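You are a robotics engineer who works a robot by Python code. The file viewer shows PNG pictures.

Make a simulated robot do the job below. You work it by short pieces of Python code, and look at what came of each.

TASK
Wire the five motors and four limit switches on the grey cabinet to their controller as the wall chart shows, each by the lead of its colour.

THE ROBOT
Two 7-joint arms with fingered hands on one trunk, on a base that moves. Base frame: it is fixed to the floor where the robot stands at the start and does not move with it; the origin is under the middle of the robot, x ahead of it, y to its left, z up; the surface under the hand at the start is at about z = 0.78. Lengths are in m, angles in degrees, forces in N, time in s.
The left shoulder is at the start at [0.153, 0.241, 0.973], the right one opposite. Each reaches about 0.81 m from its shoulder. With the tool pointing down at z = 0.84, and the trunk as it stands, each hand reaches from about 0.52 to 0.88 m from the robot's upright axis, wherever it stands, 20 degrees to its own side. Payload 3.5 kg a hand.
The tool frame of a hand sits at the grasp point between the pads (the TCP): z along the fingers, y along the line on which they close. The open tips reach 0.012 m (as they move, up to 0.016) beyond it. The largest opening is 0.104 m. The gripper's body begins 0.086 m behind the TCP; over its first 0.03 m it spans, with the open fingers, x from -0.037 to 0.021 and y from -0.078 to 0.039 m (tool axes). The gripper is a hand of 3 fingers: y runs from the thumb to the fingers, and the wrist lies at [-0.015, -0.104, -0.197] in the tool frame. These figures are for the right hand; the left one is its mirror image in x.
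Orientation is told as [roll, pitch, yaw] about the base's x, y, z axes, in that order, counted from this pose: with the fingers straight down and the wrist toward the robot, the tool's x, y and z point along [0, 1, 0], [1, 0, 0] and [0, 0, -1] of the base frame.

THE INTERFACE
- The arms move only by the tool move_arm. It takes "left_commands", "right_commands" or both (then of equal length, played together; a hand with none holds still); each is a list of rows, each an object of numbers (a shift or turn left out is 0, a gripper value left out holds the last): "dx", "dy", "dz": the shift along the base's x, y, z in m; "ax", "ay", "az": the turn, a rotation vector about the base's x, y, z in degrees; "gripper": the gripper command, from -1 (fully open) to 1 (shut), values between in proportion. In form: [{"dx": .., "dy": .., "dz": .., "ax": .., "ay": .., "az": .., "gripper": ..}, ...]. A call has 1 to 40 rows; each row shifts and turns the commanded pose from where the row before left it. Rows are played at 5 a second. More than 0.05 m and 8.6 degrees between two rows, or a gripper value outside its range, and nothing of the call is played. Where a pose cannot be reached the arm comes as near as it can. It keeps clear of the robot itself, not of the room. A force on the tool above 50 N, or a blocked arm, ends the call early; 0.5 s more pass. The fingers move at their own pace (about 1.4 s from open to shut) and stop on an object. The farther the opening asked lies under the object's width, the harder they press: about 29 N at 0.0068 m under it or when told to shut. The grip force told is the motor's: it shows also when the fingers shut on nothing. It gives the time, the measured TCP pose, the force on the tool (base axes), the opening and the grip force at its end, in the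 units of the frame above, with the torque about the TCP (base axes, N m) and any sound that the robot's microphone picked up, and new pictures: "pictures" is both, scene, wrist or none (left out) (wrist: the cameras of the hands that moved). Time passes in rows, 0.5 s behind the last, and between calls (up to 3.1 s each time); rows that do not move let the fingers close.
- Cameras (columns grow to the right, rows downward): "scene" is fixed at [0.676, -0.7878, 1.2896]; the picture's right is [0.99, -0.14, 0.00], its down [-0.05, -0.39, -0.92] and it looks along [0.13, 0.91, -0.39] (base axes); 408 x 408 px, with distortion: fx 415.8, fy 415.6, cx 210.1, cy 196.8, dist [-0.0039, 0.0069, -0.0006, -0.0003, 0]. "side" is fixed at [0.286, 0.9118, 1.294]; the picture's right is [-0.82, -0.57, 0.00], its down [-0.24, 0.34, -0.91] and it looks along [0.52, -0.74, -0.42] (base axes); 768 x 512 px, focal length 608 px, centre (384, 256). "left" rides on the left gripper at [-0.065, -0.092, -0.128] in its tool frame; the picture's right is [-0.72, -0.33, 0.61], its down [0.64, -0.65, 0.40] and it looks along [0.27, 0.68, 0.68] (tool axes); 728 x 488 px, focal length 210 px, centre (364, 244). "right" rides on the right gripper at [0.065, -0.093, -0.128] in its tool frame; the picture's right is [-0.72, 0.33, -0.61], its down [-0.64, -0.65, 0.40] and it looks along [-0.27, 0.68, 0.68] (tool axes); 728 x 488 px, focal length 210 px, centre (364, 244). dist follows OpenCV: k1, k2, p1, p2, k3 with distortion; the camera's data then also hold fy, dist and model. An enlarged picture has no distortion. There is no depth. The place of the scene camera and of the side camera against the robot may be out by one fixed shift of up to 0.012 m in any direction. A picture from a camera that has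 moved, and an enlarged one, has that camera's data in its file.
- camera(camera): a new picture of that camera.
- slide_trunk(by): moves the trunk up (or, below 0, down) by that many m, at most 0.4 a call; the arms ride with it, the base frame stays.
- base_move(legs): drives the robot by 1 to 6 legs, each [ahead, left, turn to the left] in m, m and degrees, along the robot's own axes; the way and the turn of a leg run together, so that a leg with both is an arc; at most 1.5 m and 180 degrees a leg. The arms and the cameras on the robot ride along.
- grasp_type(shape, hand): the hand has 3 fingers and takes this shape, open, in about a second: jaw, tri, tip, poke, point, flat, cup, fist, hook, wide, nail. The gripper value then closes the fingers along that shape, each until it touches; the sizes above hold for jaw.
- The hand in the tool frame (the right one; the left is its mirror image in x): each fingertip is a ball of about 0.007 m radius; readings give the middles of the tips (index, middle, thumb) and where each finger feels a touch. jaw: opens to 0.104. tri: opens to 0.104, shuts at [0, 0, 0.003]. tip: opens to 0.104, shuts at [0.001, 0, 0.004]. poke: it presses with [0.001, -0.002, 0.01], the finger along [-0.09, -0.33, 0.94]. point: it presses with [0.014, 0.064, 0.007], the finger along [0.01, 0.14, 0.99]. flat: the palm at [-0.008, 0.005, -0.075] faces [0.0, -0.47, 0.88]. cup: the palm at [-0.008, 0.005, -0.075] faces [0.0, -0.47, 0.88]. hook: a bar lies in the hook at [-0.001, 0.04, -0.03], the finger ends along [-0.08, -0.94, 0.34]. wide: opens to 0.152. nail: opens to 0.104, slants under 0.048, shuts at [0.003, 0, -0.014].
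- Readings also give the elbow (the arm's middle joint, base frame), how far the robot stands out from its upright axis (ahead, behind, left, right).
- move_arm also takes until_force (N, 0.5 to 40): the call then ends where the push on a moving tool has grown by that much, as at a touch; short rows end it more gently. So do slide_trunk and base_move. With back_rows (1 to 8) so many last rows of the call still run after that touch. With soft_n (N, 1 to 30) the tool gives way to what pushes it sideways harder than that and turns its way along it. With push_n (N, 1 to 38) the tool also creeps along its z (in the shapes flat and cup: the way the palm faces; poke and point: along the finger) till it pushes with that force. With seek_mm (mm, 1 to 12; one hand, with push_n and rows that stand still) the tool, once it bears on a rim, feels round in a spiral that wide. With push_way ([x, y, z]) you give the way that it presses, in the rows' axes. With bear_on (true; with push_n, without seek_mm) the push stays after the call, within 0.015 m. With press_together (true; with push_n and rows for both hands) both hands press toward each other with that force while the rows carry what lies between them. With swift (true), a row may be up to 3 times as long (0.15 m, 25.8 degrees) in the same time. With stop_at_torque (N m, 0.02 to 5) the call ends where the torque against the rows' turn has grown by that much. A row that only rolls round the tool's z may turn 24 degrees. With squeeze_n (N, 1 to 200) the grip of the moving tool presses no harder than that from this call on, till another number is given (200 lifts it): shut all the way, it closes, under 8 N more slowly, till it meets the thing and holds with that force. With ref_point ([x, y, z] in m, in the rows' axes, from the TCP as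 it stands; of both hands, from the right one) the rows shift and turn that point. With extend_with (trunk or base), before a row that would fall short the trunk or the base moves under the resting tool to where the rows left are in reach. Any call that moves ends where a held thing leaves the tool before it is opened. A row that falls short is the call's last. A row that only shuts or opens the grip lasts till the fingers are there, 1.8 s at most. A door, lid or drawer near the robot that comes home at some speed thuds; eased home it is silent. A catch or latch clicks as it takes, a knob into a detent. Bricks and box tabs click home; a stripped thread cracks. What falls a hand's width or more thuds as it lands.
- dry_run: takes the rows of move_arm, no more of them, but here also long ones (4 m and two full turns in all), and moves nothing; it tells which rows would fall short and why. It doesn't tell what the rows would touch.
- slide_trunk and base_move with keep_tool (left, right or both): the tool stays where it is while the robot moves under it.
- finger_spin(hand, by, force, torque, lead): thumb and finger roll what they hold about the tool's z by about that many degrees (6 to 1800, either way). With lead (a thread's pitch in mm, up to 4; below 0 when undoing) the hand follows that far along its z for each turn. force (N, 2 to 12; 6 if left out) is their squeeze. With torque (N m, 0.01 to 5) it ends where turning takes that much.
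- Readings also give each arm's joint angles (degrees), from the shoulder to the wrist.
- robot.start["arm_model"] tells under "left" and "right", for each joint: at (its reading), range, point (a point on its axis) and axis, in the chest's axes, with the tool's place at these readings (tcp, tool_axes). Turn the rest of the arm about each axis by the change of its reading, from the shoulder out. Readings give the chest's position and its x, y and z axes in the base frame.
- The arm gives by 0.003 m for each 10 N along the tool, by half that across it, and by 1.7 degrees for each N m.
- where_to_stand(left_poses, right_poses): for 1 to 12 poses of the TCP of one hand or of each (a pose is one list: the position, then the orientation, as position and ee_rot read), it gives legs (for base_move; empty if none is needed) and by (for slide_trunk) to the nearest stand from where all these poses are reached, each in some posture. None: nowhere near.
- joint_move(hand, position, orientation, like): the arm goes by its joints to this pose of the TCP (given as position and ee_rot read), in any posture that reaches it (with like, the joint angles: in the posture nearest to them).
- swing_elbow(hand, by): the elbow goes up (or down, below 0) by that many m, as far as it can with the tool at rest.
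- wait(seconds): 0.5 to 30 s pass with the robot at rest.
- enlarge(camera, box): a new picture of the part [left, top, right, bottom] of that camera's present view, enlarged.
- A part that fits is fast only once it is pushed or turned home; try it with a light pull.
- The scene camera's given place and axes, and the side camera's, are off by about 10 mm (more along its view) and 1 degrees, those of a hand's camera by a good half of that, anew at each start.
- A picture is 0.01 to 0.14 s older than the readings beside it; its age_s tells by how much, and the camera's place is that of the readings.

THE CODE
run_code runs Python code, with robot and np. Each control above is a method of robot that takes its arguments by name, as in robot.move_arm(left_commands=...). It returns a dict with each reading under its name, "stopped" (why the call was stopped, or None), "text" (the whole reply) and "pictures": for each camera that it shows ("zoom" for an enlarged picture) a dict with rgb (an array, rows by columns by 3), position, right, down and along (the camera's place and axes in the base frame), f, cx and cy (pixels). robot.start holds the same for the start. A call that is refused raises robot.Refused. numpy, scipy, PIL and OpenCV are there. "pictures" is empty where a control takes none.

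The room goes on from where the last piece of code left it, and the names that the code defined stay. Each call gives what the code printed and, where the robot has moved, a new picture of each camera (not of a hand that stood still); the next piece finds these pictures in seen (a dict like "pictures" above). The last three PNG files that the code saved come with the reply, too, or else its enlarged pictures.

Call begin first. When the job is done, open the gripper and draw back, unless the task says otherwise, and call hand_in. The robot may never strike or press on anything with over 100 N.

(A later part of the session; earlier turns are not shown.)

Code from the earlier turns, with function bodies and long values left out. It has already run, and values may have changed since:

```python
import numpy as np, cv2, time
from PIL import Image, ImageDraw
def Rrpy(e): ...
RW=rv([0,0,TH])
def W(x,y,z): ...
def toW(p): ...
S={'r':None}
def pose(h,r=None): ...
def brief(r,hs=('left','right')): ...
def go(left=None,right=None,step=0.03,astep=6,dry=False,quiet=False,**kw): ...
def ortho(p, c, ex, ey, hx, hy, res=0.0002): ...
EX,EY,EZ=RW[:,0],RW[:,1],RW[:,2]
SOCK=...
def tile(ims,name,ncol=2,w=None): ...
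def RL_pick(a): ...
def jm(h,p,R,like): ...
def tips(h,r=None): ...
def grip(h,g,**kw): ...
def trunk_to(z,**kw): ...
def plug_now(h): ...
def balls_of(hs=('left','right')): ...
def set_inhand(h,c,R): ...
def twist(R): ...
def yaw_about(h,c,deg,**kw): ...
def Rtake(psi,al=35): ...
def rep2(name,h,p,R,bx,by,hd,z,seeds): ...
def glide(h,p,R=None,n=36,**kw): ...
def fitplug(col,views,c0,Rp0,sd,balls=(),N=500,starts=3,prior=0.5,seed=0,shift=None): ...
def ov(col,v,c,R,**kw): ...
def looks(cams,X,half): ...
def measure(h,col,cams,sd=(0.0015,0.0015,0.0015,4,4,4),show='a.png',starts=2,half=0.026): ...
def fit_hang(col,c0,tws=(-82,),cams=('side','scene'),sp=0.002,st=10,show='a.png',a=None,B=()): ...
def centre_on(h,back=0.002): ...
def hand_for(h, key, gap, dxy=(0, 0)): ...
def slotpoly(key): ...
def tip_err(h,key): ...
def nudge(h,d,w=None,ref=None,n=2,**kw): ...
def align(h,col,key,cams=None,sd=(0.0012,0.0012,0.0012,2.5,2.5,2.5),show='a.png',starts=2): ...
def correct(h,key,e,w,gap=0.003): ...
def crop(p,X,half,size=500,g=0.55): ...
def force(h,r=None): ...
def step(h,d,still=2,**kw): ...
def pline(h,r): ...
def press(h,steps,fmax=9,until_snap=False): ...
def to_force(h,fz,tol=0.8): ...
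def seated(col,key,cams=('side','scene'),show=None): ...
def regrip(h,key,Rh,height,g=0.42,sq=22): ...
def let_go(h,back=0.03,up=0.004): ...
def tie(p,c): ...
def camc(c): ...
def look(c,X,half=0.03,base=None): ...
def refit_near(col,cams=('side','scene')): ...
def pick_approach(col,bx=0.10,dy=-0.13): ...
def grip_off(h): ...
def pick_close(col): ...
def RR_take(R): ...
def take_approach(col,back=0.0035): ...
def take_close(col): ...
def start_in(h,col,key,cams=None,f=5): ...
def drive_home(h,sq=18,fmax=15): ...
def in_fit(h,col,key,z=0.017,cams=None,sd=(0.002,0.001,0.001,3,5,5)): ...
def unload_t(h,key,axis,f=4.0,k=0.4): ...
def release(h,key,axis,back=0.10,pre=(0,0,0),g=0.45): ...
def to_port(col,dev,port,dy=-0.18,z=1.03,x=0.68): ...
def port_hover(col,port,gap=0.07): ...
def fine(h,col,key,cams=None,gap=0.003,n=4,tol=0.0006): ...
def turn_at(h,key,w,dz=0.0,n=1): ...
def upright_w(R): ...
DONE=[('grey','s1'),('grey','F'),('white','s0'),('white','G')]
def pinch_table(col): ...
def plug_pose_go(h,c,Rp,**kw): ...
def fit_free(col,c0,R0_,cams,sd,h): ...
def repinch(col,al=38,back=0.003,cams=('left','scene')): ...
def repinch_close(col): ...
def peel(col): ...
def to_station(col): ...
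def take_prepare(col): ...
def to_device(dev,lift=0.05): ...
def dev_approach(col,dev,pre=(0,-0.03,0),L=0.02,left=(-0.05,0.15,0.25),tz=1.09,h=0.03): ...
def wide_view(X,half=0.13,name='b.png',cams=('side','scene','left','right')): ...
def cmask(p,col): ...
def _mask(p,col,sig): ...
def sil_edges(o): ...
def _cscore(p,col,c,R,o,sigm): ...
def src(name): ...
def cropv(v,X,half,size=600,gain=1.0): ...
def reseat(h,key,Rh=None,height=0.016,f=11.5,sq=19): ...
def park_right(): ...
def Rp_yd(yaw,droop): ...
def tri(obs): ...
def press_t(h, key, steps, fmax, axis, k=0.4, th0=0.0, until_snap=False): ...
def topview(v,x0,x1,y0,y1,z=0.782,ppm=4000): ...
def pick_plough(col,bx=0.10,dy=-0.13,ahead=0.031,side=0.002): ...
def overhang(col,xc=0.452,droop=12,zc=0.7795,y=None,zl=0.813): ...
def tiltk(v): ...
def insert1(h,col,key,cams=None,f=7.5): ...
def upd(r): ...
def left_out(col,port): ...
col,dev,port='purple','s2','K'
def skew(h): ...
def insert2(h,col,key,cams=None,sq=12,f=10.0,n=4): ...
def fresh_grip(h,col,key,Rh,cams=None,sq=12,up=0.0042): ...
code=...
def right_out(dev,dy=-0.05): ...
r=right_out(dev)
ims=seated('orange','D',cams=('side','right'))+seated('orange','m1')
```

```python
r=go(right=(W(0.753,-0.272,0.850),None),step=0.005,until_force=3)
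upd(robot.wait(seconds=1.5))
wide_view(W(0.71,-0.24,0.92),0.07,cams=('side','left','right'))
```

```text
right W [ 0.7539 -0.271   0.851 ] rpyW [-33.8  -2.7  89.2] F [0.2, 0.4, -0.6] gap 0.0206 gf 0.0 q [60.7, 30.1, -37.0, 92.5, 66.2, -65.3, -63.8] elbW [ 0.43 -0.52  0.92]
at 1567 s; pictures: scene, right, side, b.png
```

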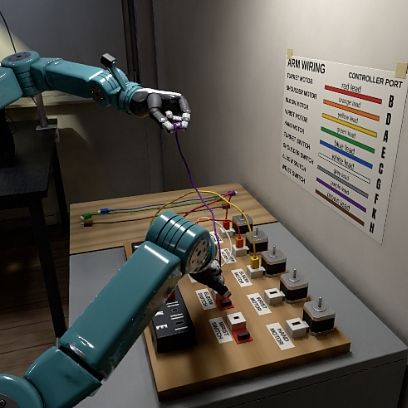

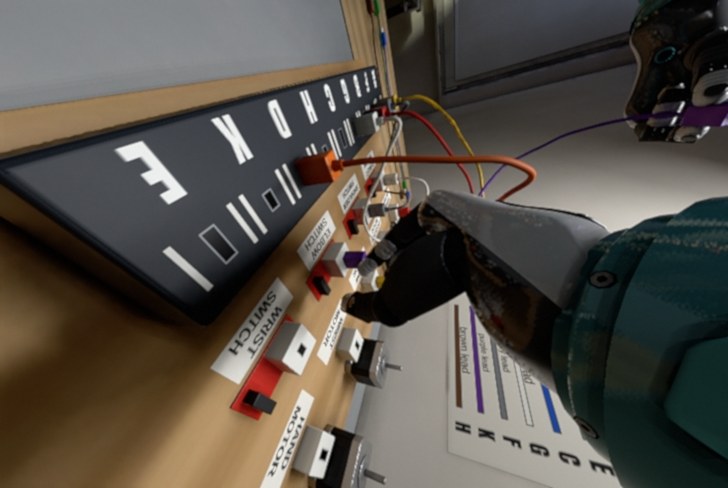

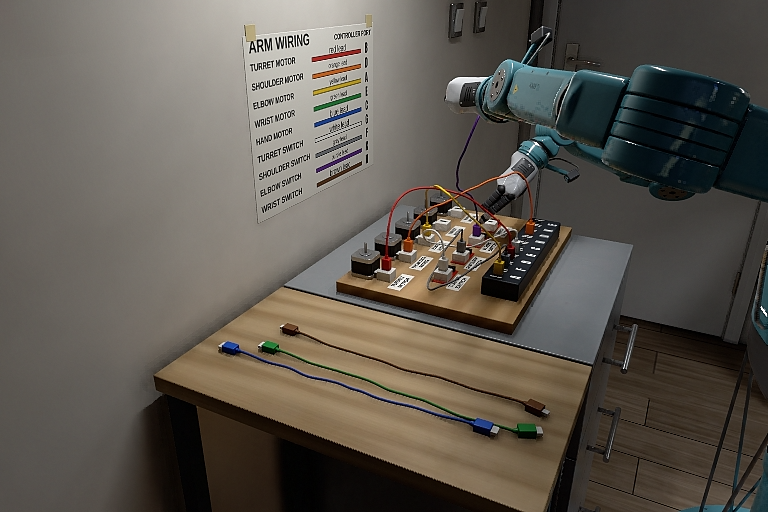

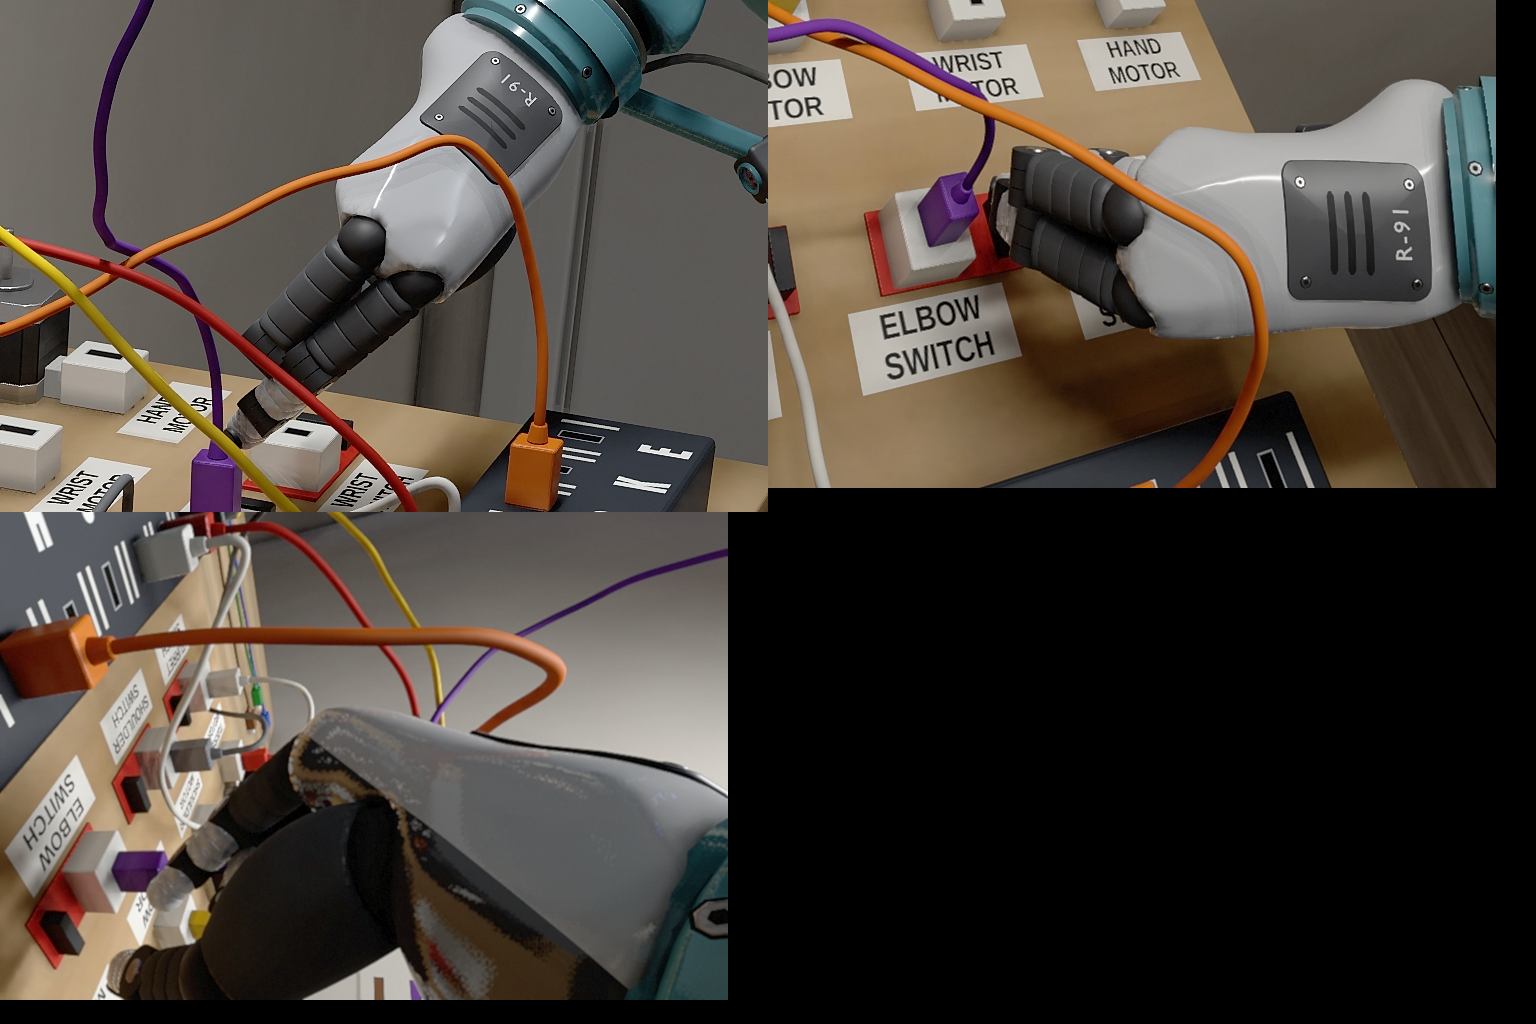

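```python
r=go(right=(W(0.76,-0.345,0.856),None),step=0.008,until_force=2.5)
if not r['stopped']: r=go(right=(W(0.76,-0.36,1.0),None),step=0.012,until_force=2.5)
if not r['stopped']:
    park_right()
    ims=seated(col,dev)+seated('orange','D')+seated('orange','m1'); tile(ims,'a.png',4,w=360)
    wide_view(W(0.74,-0.22,0.95),0.16,cams=('side','scene','left'))
```

```text
right W [ 0.7575 -0.3445  0.8566] rpyW [-33.8  -2.7  89.2] F [-0.3, 0.4, -0.5] gap 0.0206 gf 0.0 q [59.4, 37.3, -31.8, 89.4, 75.6, -66.9, -73.6] elbW [ 0.41 -0.55  0.93]
right W [ 0.7612 -0.3582  0.9997] rpyW [-33.8  -2.7  89.2] F [0.3, 0.1, 0.7] gap 0.0206 gf 0.0 q [77.6, 37.1, -29.8, 86.9, 80.5, -81.8, -66.3] elbW [ 0.45 -0.56  1.  ]
right W [ 0.4429 -0.486   1.1489] rpyW [-35.1   0.1  90.1] F [0.8, 0.0, 0.5] gap 0.0205 gf 0.1 q [64.1, 76.4, 22.8, 120.2, 129.7, -105.0, -43.0] elbW [ 0.28 -0.68  1.06]
seat purple s2 centre-socket mm [-0.18  0.42 11.58] proud 0.68 rot [-1.7 -0.1 -0.8] score 96
seat orange D centre-socket mm [-0.13 -0.51 11.38] proud 0.48 rot [-0.3  0.5  0. ] score 123
seat orange m1 centre-socket mm [ 0.11 -1.06 11.47] proud 0.57 rot [-0.   1.1  0.9] score 136
at 1585 s; pictures: scene, right, side, a.png, b.png
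```

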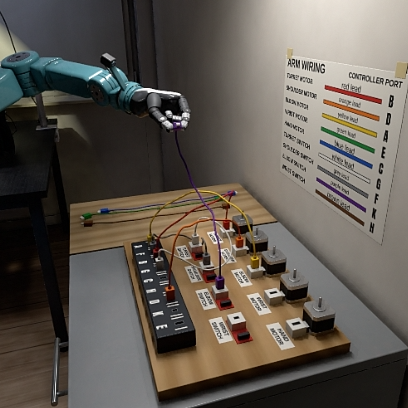

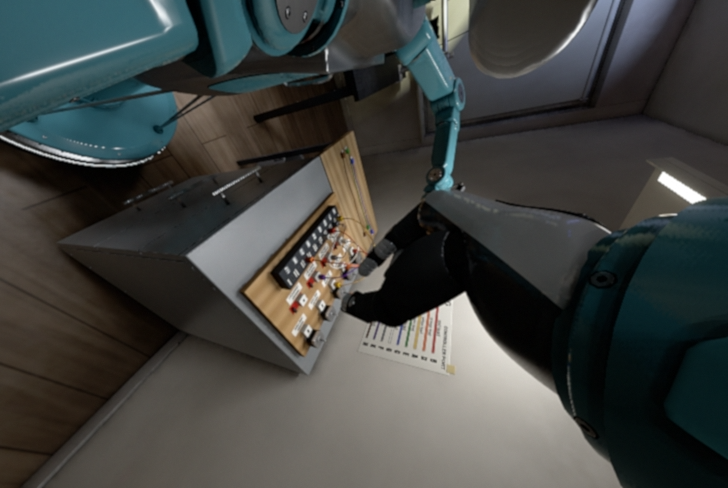

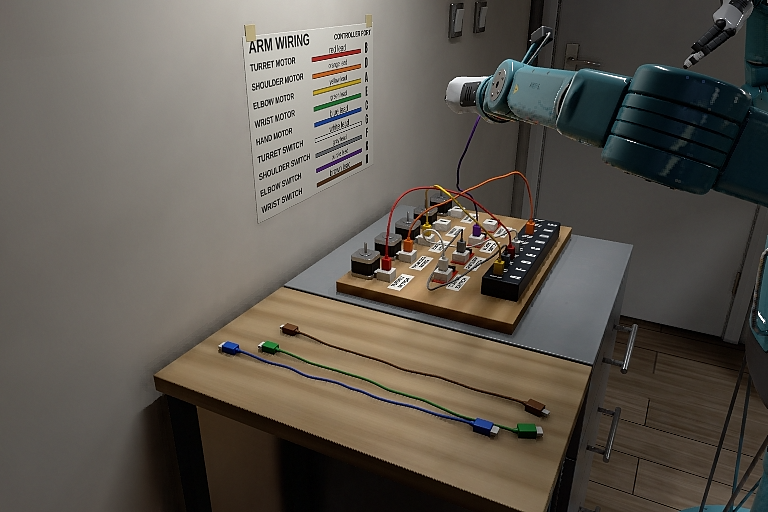

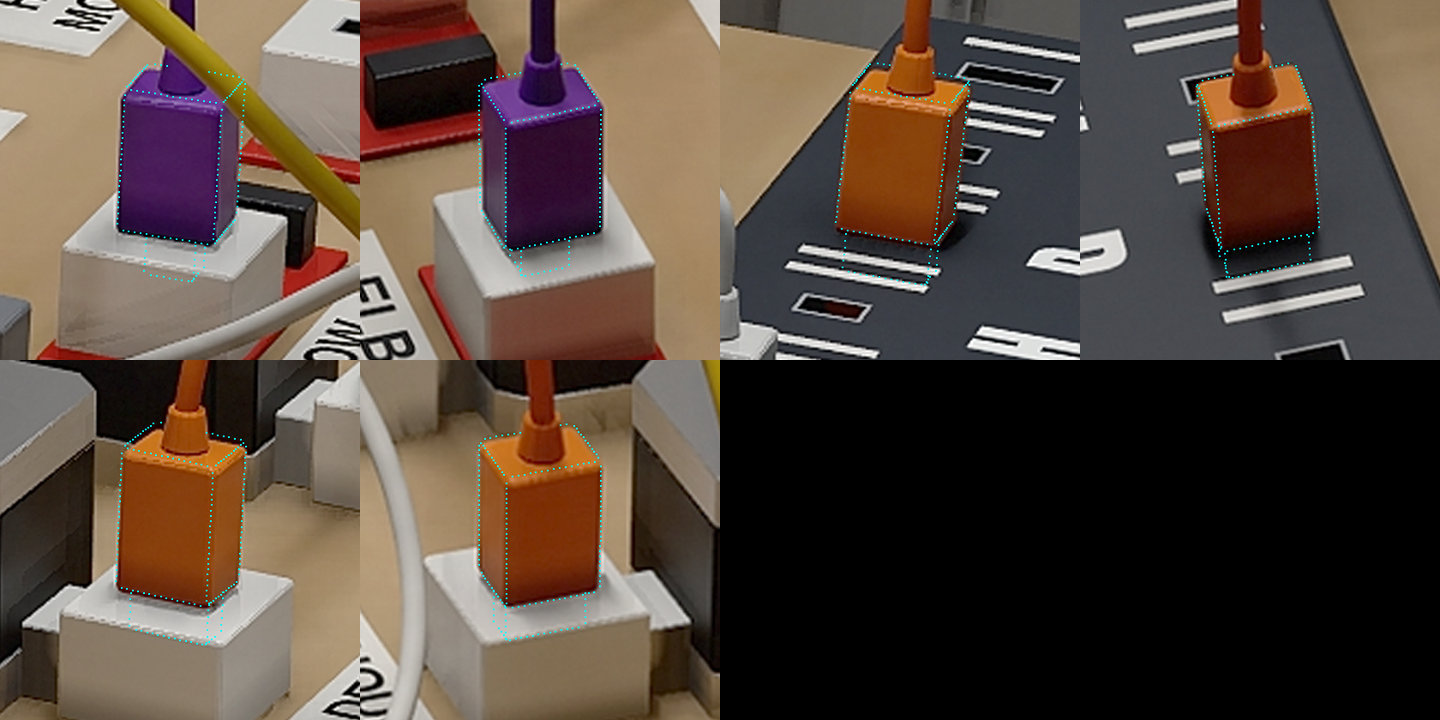

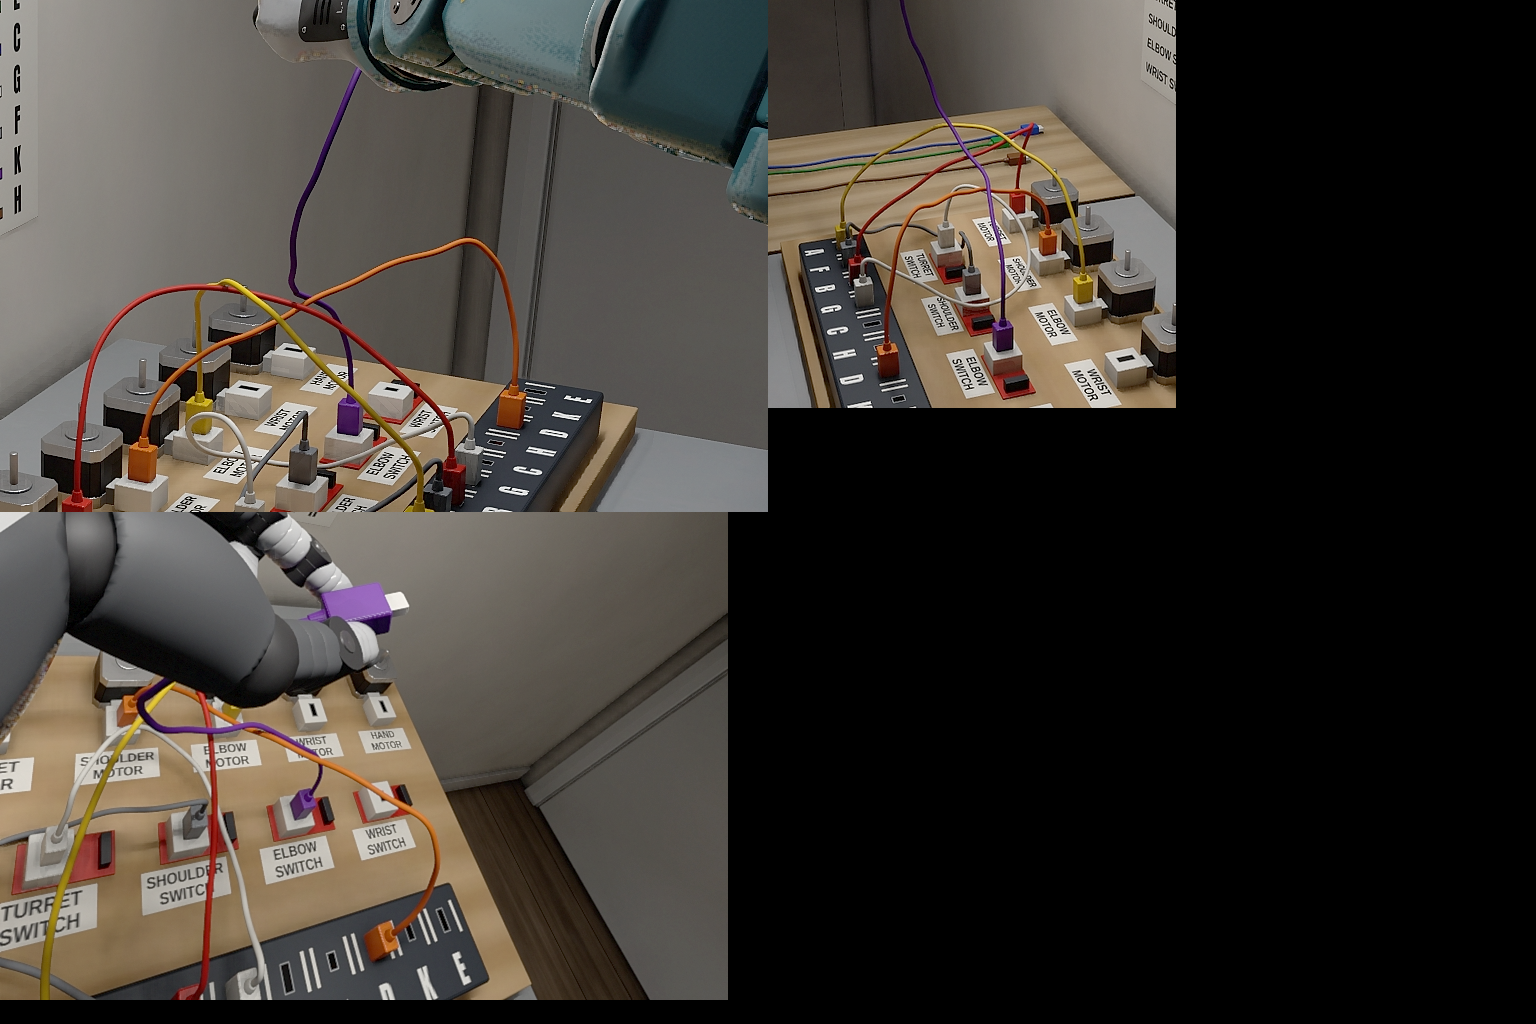

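```python
to_port(col,dev,port,z=1.08)
go(left=(W(0.665,-0.312,1.02),RW@Rrpy([30,-3,0])),step=0.008,astep=3,until_force=3,quiet=True)
pf,Rf=hand_for('left',port,0.06)
go(left=(pf-EY*0.008,Rf),step=0.008,astep=3,until_force=3)
ims=measure('left',col,['left','side','scene'],sd=(0.0012,0.001,0.0012,3,6,3),show='a.png'); print('grip off',grip_off('left'))
wide_view(W(0.70,-0.27,0.95),0.14,cams=('side','scene','left'))
```

```text
base [ 0.1118 -0.2015  0.2   ] None
base [ 0.106  -0.4808  0.2   ] None
left W [ 0.6791 -0.2731  1.0587] rpyW [ 9.8  0.  -0.1] F [0.4, 0.6, 0.3] gap 0.0086 gf 9.1 q [149.0, 38.3, -115.9, 104.1, 87.5, -75.1, 59.4] elbW [ 0.4  -0.07  1.26]
left W [ 0.6595 -0.3019  0.9218] rpyW [38.5 -3.   0.9] F [-0.9, 0.0, -0.3] gap 0.0083 gf 9.1 q [136.7, 13.6, -127.5, 111.1, 69.1, -88.3, 82.9] elbW [ 0.48 -0.19  1.23]
fit [157.7, 157.6] d [ 1.7 -0.1 -0.4 -1.5 -8.6  4.1] alt [ 1.7 -0.1 -0.4 -1.5 -8.5  4.1] inhand mm [-3.6 -0.6  7.3] alpha -47.0 ay 1.4 shifts {'side': [-1.0, 0.1, -0.8], 'scene': [-1.1, -0.6, -1.1]}
grip off [-4.9 -1.5  1.2]
at 1607 s; pictures: scene, right, left, side, a.png, b.png
```

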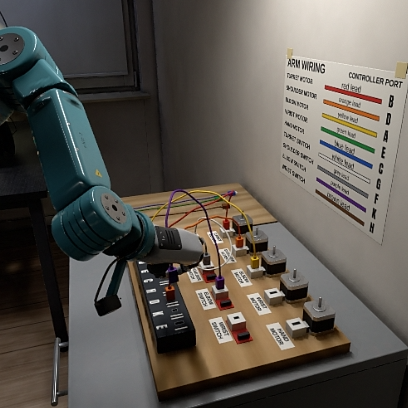

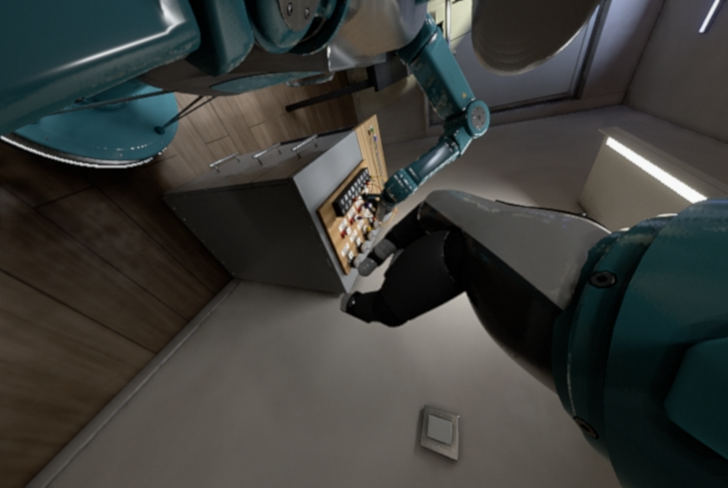

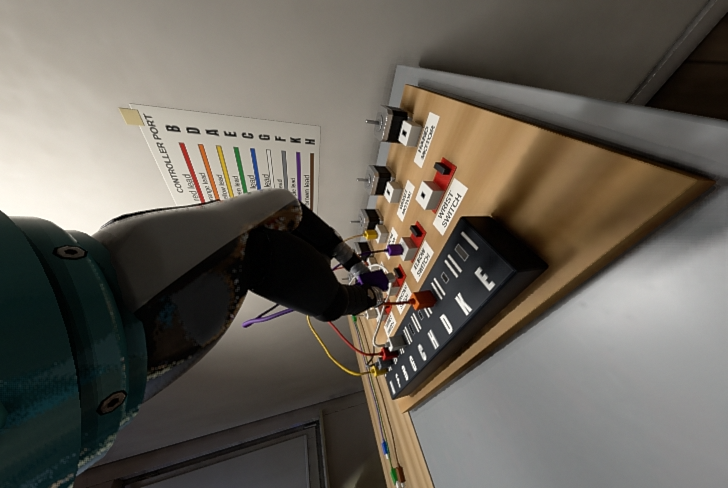

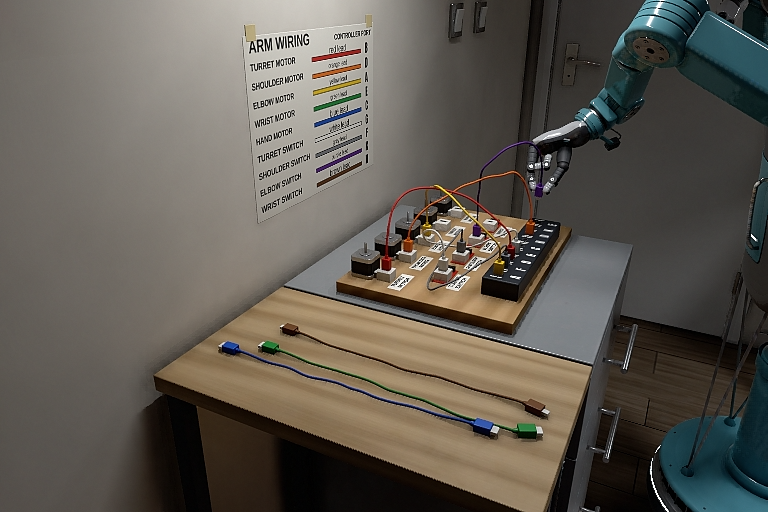

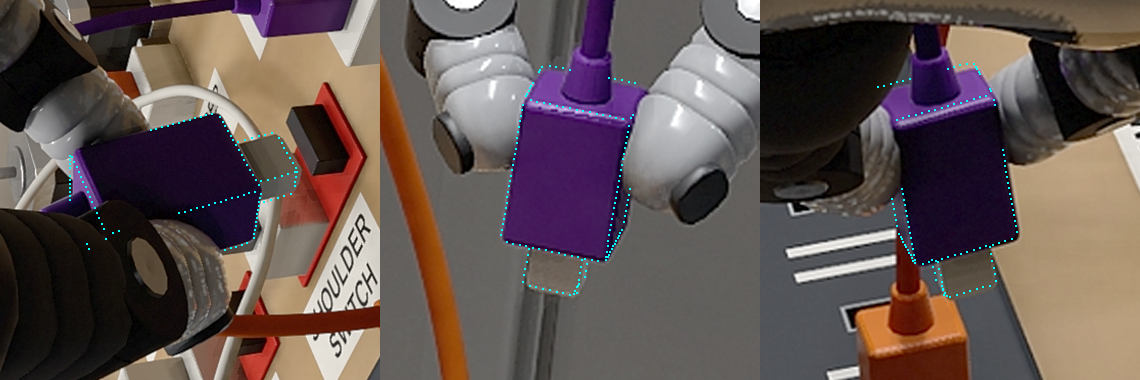

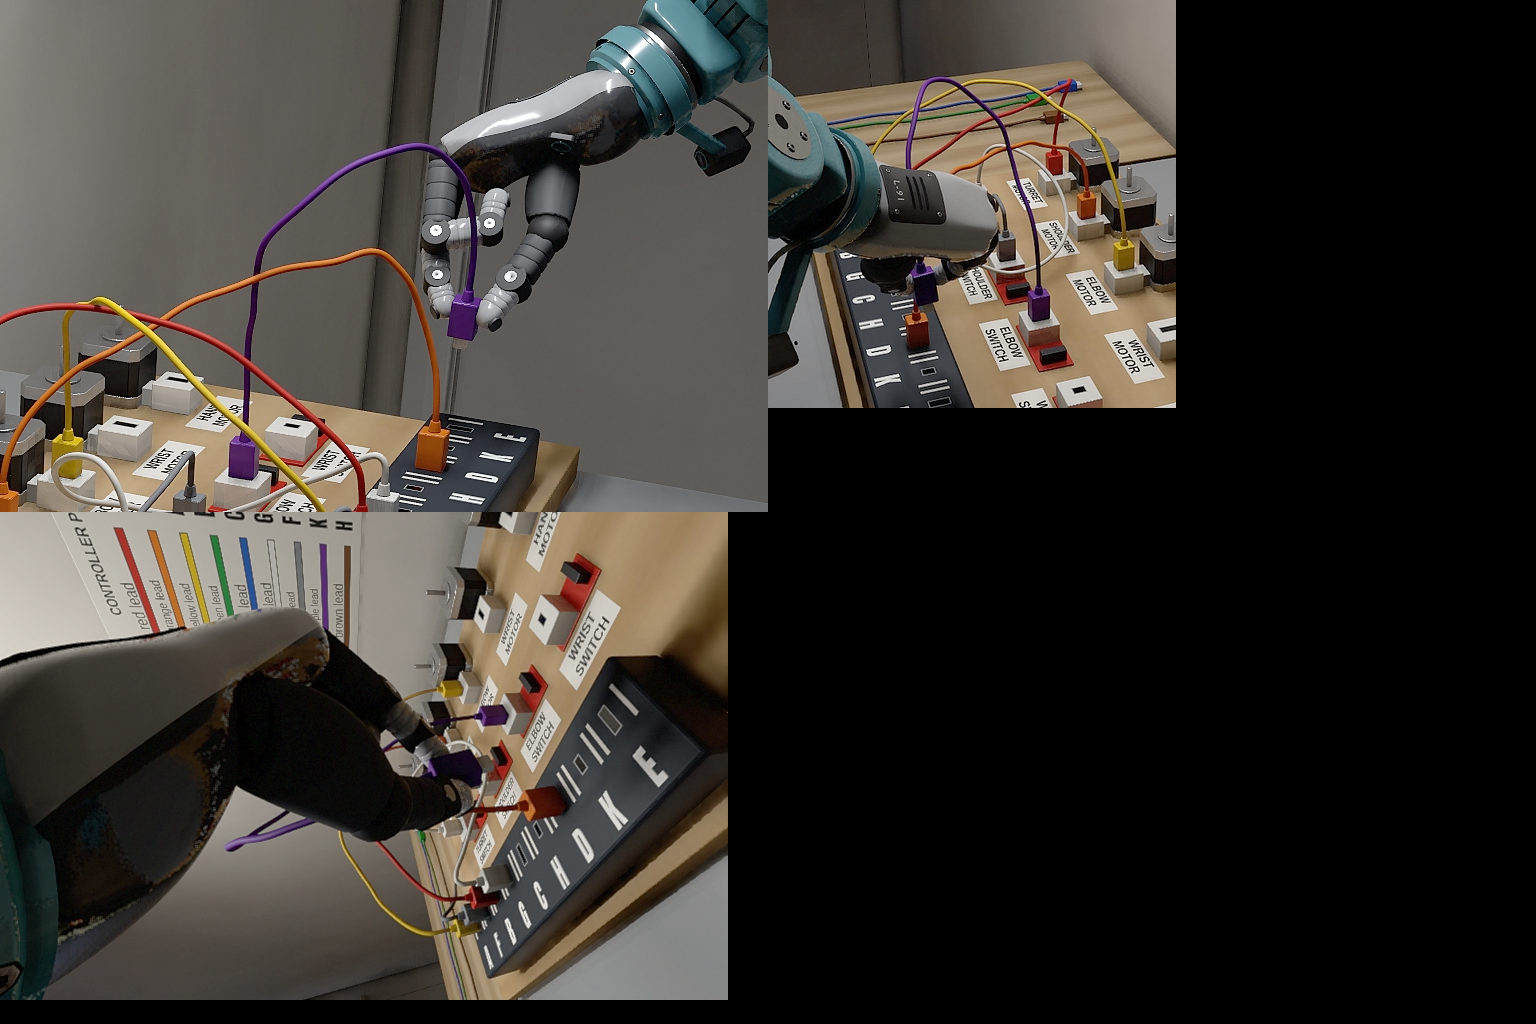

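```python
go(left=hand_for('left',port,0.008),step=0.007,astep=3,until_force=3)
ims=fine('left',col,port,cams=['left','side'],gap=0.0045)
S['lax'],S['lk']=tiltk(-EY*0.22-EX*0.1)
e=insert1('left',col,port,cams=['left','side'],f=6.5); tile(ims+S['ims'],'a.png',2)
print(np.round(toW(tips('left')[[0,2]]-SOCK[port])*1e3,1),skew('left'))
```

```text
left W [ 0.6601 -0.2957  0.8695] rpyW [47.   1.6 -1.6] F [0.2, 1.3, 0.0] gap 0.0091 gf 9.0 q [123.2, 12.1, -125.7, 105.8, 60.9, -95.5, 76.6] elbW [ 0.51 -0.2   1.17]
align [84.7, 84.6] d [-0.7 -0.3  0.4  0.1 -0.4 -3.3] alt [-0.7 -0.3  0.4  0.1 -0.4 -3.3] {'left': (0.88, [-0.1, 0.1, 0.2])} 
   tip err mm [-0.96  0.53  7.12] rot fix [ 0.5 -3.4  0.5] inhand [-3.2 -1.   6.6] tips [-0.0012, 0.0112, 0.0038] [-0.0009, -0.0139, 0.003]
align [74.3, 74.3] d [ 0.6  0.6 -0.5  0.  -1.  -0.4] alt [ 0.6  0.6 -0.5  0.  -1.  -0.4] {'left': (0.84, [0.3, -0.2, 0.0])} 
   tip err mm [-0.06 -0.26  4.54] rot fix [ 0.8 -1.4  0.3] inhand [-3.3 -0.1  7.2] tips [-0.0012, 0.0112, 0.0038] [-0.0009, -0.0139, 0.003]
  z 0.8664 F [ 0.   0.2 -0.1] gf 9.1 gap 0.009  
  z 0.8632 F [ 0.4 -0.7  0.1] gf 9.2 gap 0.009  
  z 0.8608 F [ 0.5 -0.   1.4] gf 8.8 gap 0.009  
  z 0.8615 F [0.5 0.1 2.6] gf 9.5 gap 0.0091  
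  z 0.861 F [ 0.7 -0.2  4.4] gf 9.2 gap 0.01  
  z 0.8608 F [0.8 0.  7. ] gf 9.3 gap 0.009  
tip now mm [ 1.4  2.8 -1.1] centre [ 1.4  2.3 17.8] axis [-0.001  0.026 -1.   ] twist 7.3 [69, 69]
[[ 12.2   0.1  21. ]
 [-11.6   1.8  22.2]] 0.0021999999999999997
at 1617 s; pictures: scene, left, side, a.png
```

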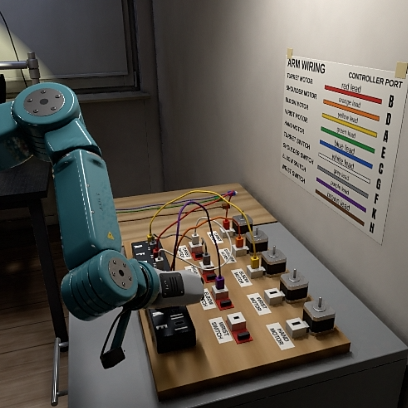

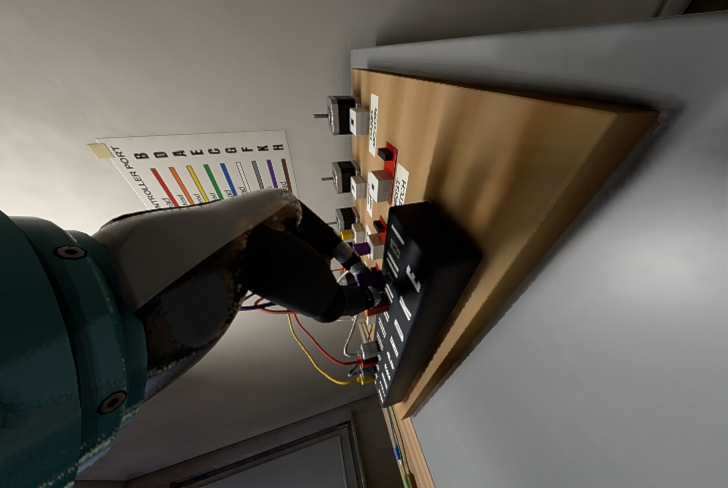

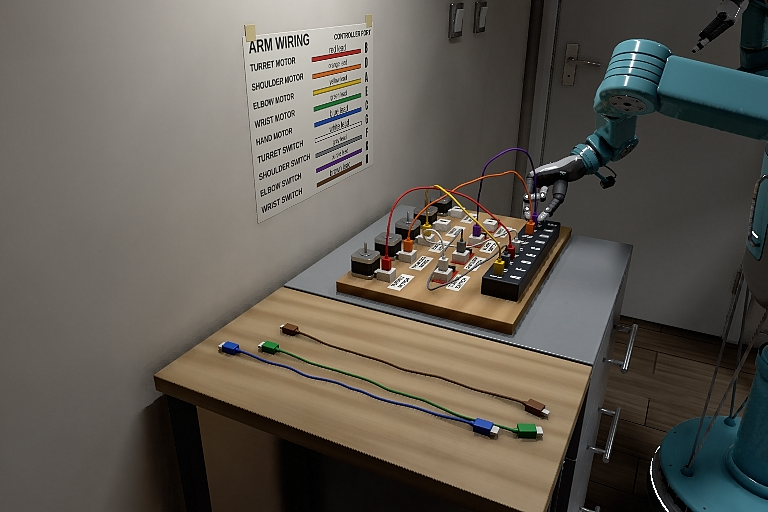

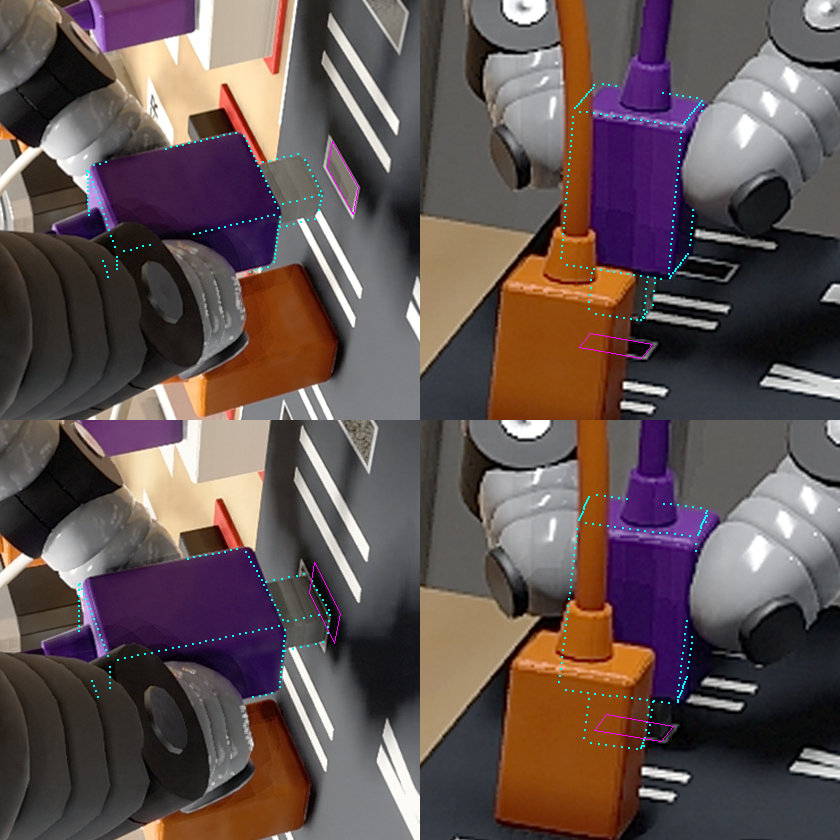

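```python
for n in ['tmpl','ortho','_cscore','_score','edges','balls_of','zoom_at','tie','fix']: print(src(n))
v=look('left',SOCK['K']+EZ*0.005,0.04)
im,X=ortho(v,SOCK['K']-EY*0.015,-EY,-EX,0.045,0.03,0.0001); Image.fromarray(im).save('a.png')
v2=look('side',SOCK['H'],0.04); im2,X=ortho(v2,SOCK['H'],-EY,-EX,0.045,0.03,0.0001); Image.fromarray(im2).save('b.png')
```

```text
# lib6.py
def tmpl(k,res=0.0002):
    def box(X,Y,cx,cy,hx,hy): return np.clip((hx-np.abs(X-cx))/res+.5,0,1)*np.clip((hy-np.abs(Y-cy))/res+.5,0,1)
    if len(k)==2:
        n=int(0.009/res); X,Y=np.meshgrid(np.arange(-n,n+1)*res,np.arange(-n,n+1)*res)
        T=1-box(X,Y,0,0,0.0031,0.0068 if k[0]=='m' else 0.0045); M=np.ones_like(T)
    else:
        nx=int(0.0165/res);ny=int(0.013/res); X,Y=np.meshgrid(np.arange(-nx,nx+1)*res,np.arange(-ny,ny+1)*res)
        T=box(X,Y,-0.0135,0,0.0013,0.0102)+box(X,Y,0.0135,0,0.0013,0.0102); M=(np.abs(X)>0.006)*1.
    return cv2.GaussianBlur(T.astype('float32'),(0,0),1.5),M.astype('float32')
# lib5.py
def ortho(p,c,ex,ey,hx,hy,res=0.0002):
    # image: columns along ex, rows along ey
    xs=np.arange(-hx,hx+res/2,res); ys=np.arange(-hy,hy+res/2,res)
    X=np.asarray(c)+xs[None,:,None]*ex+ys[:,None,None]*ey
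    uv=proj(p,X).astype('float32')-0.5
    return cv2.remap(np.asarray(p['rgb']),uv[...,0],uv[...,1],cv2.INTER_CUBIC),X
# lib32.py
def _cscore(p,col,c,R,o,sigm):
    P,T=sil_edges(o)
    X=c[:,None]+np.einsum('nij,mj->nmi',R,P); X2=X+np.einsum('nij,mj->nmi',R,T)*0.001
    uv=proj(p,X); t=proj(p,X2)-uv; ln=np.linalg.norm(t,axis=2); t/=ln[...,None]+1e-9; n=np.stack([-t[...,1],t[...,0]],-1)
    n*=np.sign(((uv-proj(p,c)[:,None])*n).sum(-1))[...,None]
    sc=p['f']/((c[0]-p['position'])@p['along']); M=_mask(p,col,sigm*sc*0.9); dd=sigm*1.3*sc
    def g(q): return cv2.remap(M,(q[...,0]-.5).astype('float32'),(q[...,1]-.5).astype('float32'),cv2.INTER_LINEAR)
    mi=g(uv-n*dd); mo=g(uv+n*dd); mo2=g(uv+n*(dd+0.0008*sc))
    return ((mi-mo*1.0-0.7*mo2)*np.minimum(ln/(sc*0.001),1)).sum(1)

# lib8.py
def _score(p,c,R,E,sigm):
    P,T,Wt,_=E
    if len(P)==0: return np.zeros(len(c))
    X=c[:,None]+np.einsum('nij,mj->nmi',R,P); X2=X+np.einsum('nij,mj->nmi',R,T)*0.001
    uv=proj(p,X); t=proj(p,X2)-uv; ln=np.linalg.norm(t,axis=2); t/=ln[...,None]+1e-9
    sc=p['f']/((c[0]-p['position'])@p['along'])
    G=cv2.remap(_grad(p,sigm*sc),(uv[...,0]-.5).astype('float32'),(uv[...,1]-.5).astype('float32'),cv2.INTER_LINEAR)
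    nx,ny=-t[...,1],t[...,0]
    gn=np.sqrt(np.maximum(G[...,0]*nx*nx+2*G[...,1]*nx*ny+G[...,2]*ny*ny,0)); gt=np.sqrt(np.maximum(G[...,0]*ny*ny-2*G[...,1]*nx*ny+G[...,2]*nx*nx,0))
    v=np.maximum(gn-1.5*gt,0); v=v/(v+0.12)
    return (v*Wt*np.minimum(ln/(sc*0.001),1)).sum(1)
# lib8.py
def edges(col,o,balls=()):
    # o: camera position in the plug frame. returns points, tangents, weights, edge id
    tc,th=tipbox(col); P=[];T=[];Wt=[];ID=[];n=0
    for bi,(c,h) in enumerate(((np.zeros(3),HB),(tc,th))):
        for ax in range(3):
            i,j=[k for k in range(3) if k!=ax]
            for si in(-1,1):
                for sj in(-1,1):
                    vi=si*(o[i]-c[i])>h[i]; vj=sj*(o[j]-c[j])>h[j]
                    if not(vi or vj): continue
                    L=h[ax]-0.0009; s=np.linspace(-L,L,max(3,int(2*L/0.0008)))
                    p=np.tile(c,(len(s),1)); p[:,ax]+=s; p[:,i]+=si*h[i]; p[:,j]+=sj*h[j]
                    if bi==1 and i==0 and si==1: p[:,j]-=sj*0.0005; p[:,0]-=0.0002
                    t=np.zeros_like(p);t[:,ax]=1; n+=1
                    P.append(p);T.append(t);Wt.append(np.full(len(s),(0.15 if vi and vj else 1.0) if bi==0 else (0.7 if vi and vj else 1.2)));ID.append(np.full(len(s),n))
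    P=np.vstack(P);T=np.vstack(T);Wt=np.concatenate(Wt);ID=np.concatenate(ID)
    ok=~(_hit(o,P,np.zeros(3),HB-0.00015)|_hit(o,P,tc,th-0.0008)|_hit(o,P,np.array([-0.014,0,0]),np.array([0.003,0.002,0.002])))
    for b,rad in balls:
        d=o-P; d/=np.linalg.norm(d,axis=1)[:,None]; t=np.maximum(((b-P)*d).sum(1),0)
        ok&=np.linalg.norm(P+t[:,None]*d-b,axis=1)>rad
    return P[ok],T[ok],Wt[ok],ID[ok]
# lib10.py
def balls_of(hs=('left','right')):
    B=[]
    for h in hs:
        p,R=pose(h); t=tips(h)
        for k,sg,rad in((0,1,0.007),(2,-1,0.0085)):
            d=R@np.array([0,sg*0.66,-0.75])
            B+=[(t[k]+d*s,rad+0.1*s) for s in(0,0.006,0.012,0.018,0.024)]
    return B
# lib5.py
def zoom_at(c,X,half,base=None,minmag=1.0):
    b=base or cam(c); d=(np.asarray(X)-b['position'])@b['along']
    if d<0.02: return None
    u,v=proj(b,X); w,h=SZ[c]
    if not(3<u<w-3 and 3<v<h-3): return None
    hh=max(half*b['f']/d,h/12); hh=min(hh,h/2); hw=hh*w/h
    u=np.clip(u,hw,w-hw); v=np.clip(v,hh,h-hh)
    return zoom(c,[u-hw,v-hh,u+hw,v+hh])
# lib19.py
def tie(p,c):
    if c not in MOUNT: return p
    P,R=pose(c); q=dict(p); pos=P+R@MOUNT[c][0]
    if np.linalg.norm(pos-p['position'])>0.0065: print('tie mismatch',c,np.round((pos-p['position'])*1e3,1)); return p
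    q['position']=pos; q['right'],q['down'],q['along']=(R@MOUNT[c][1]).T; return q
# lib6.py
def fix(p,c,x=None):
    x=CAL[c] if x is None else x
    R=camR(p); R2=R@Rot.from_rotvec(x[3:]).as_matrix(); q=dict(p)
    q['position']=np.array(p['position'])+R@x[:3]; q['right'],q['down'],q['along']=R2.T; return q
at 1617 s; pictures: a.png, b.png
```

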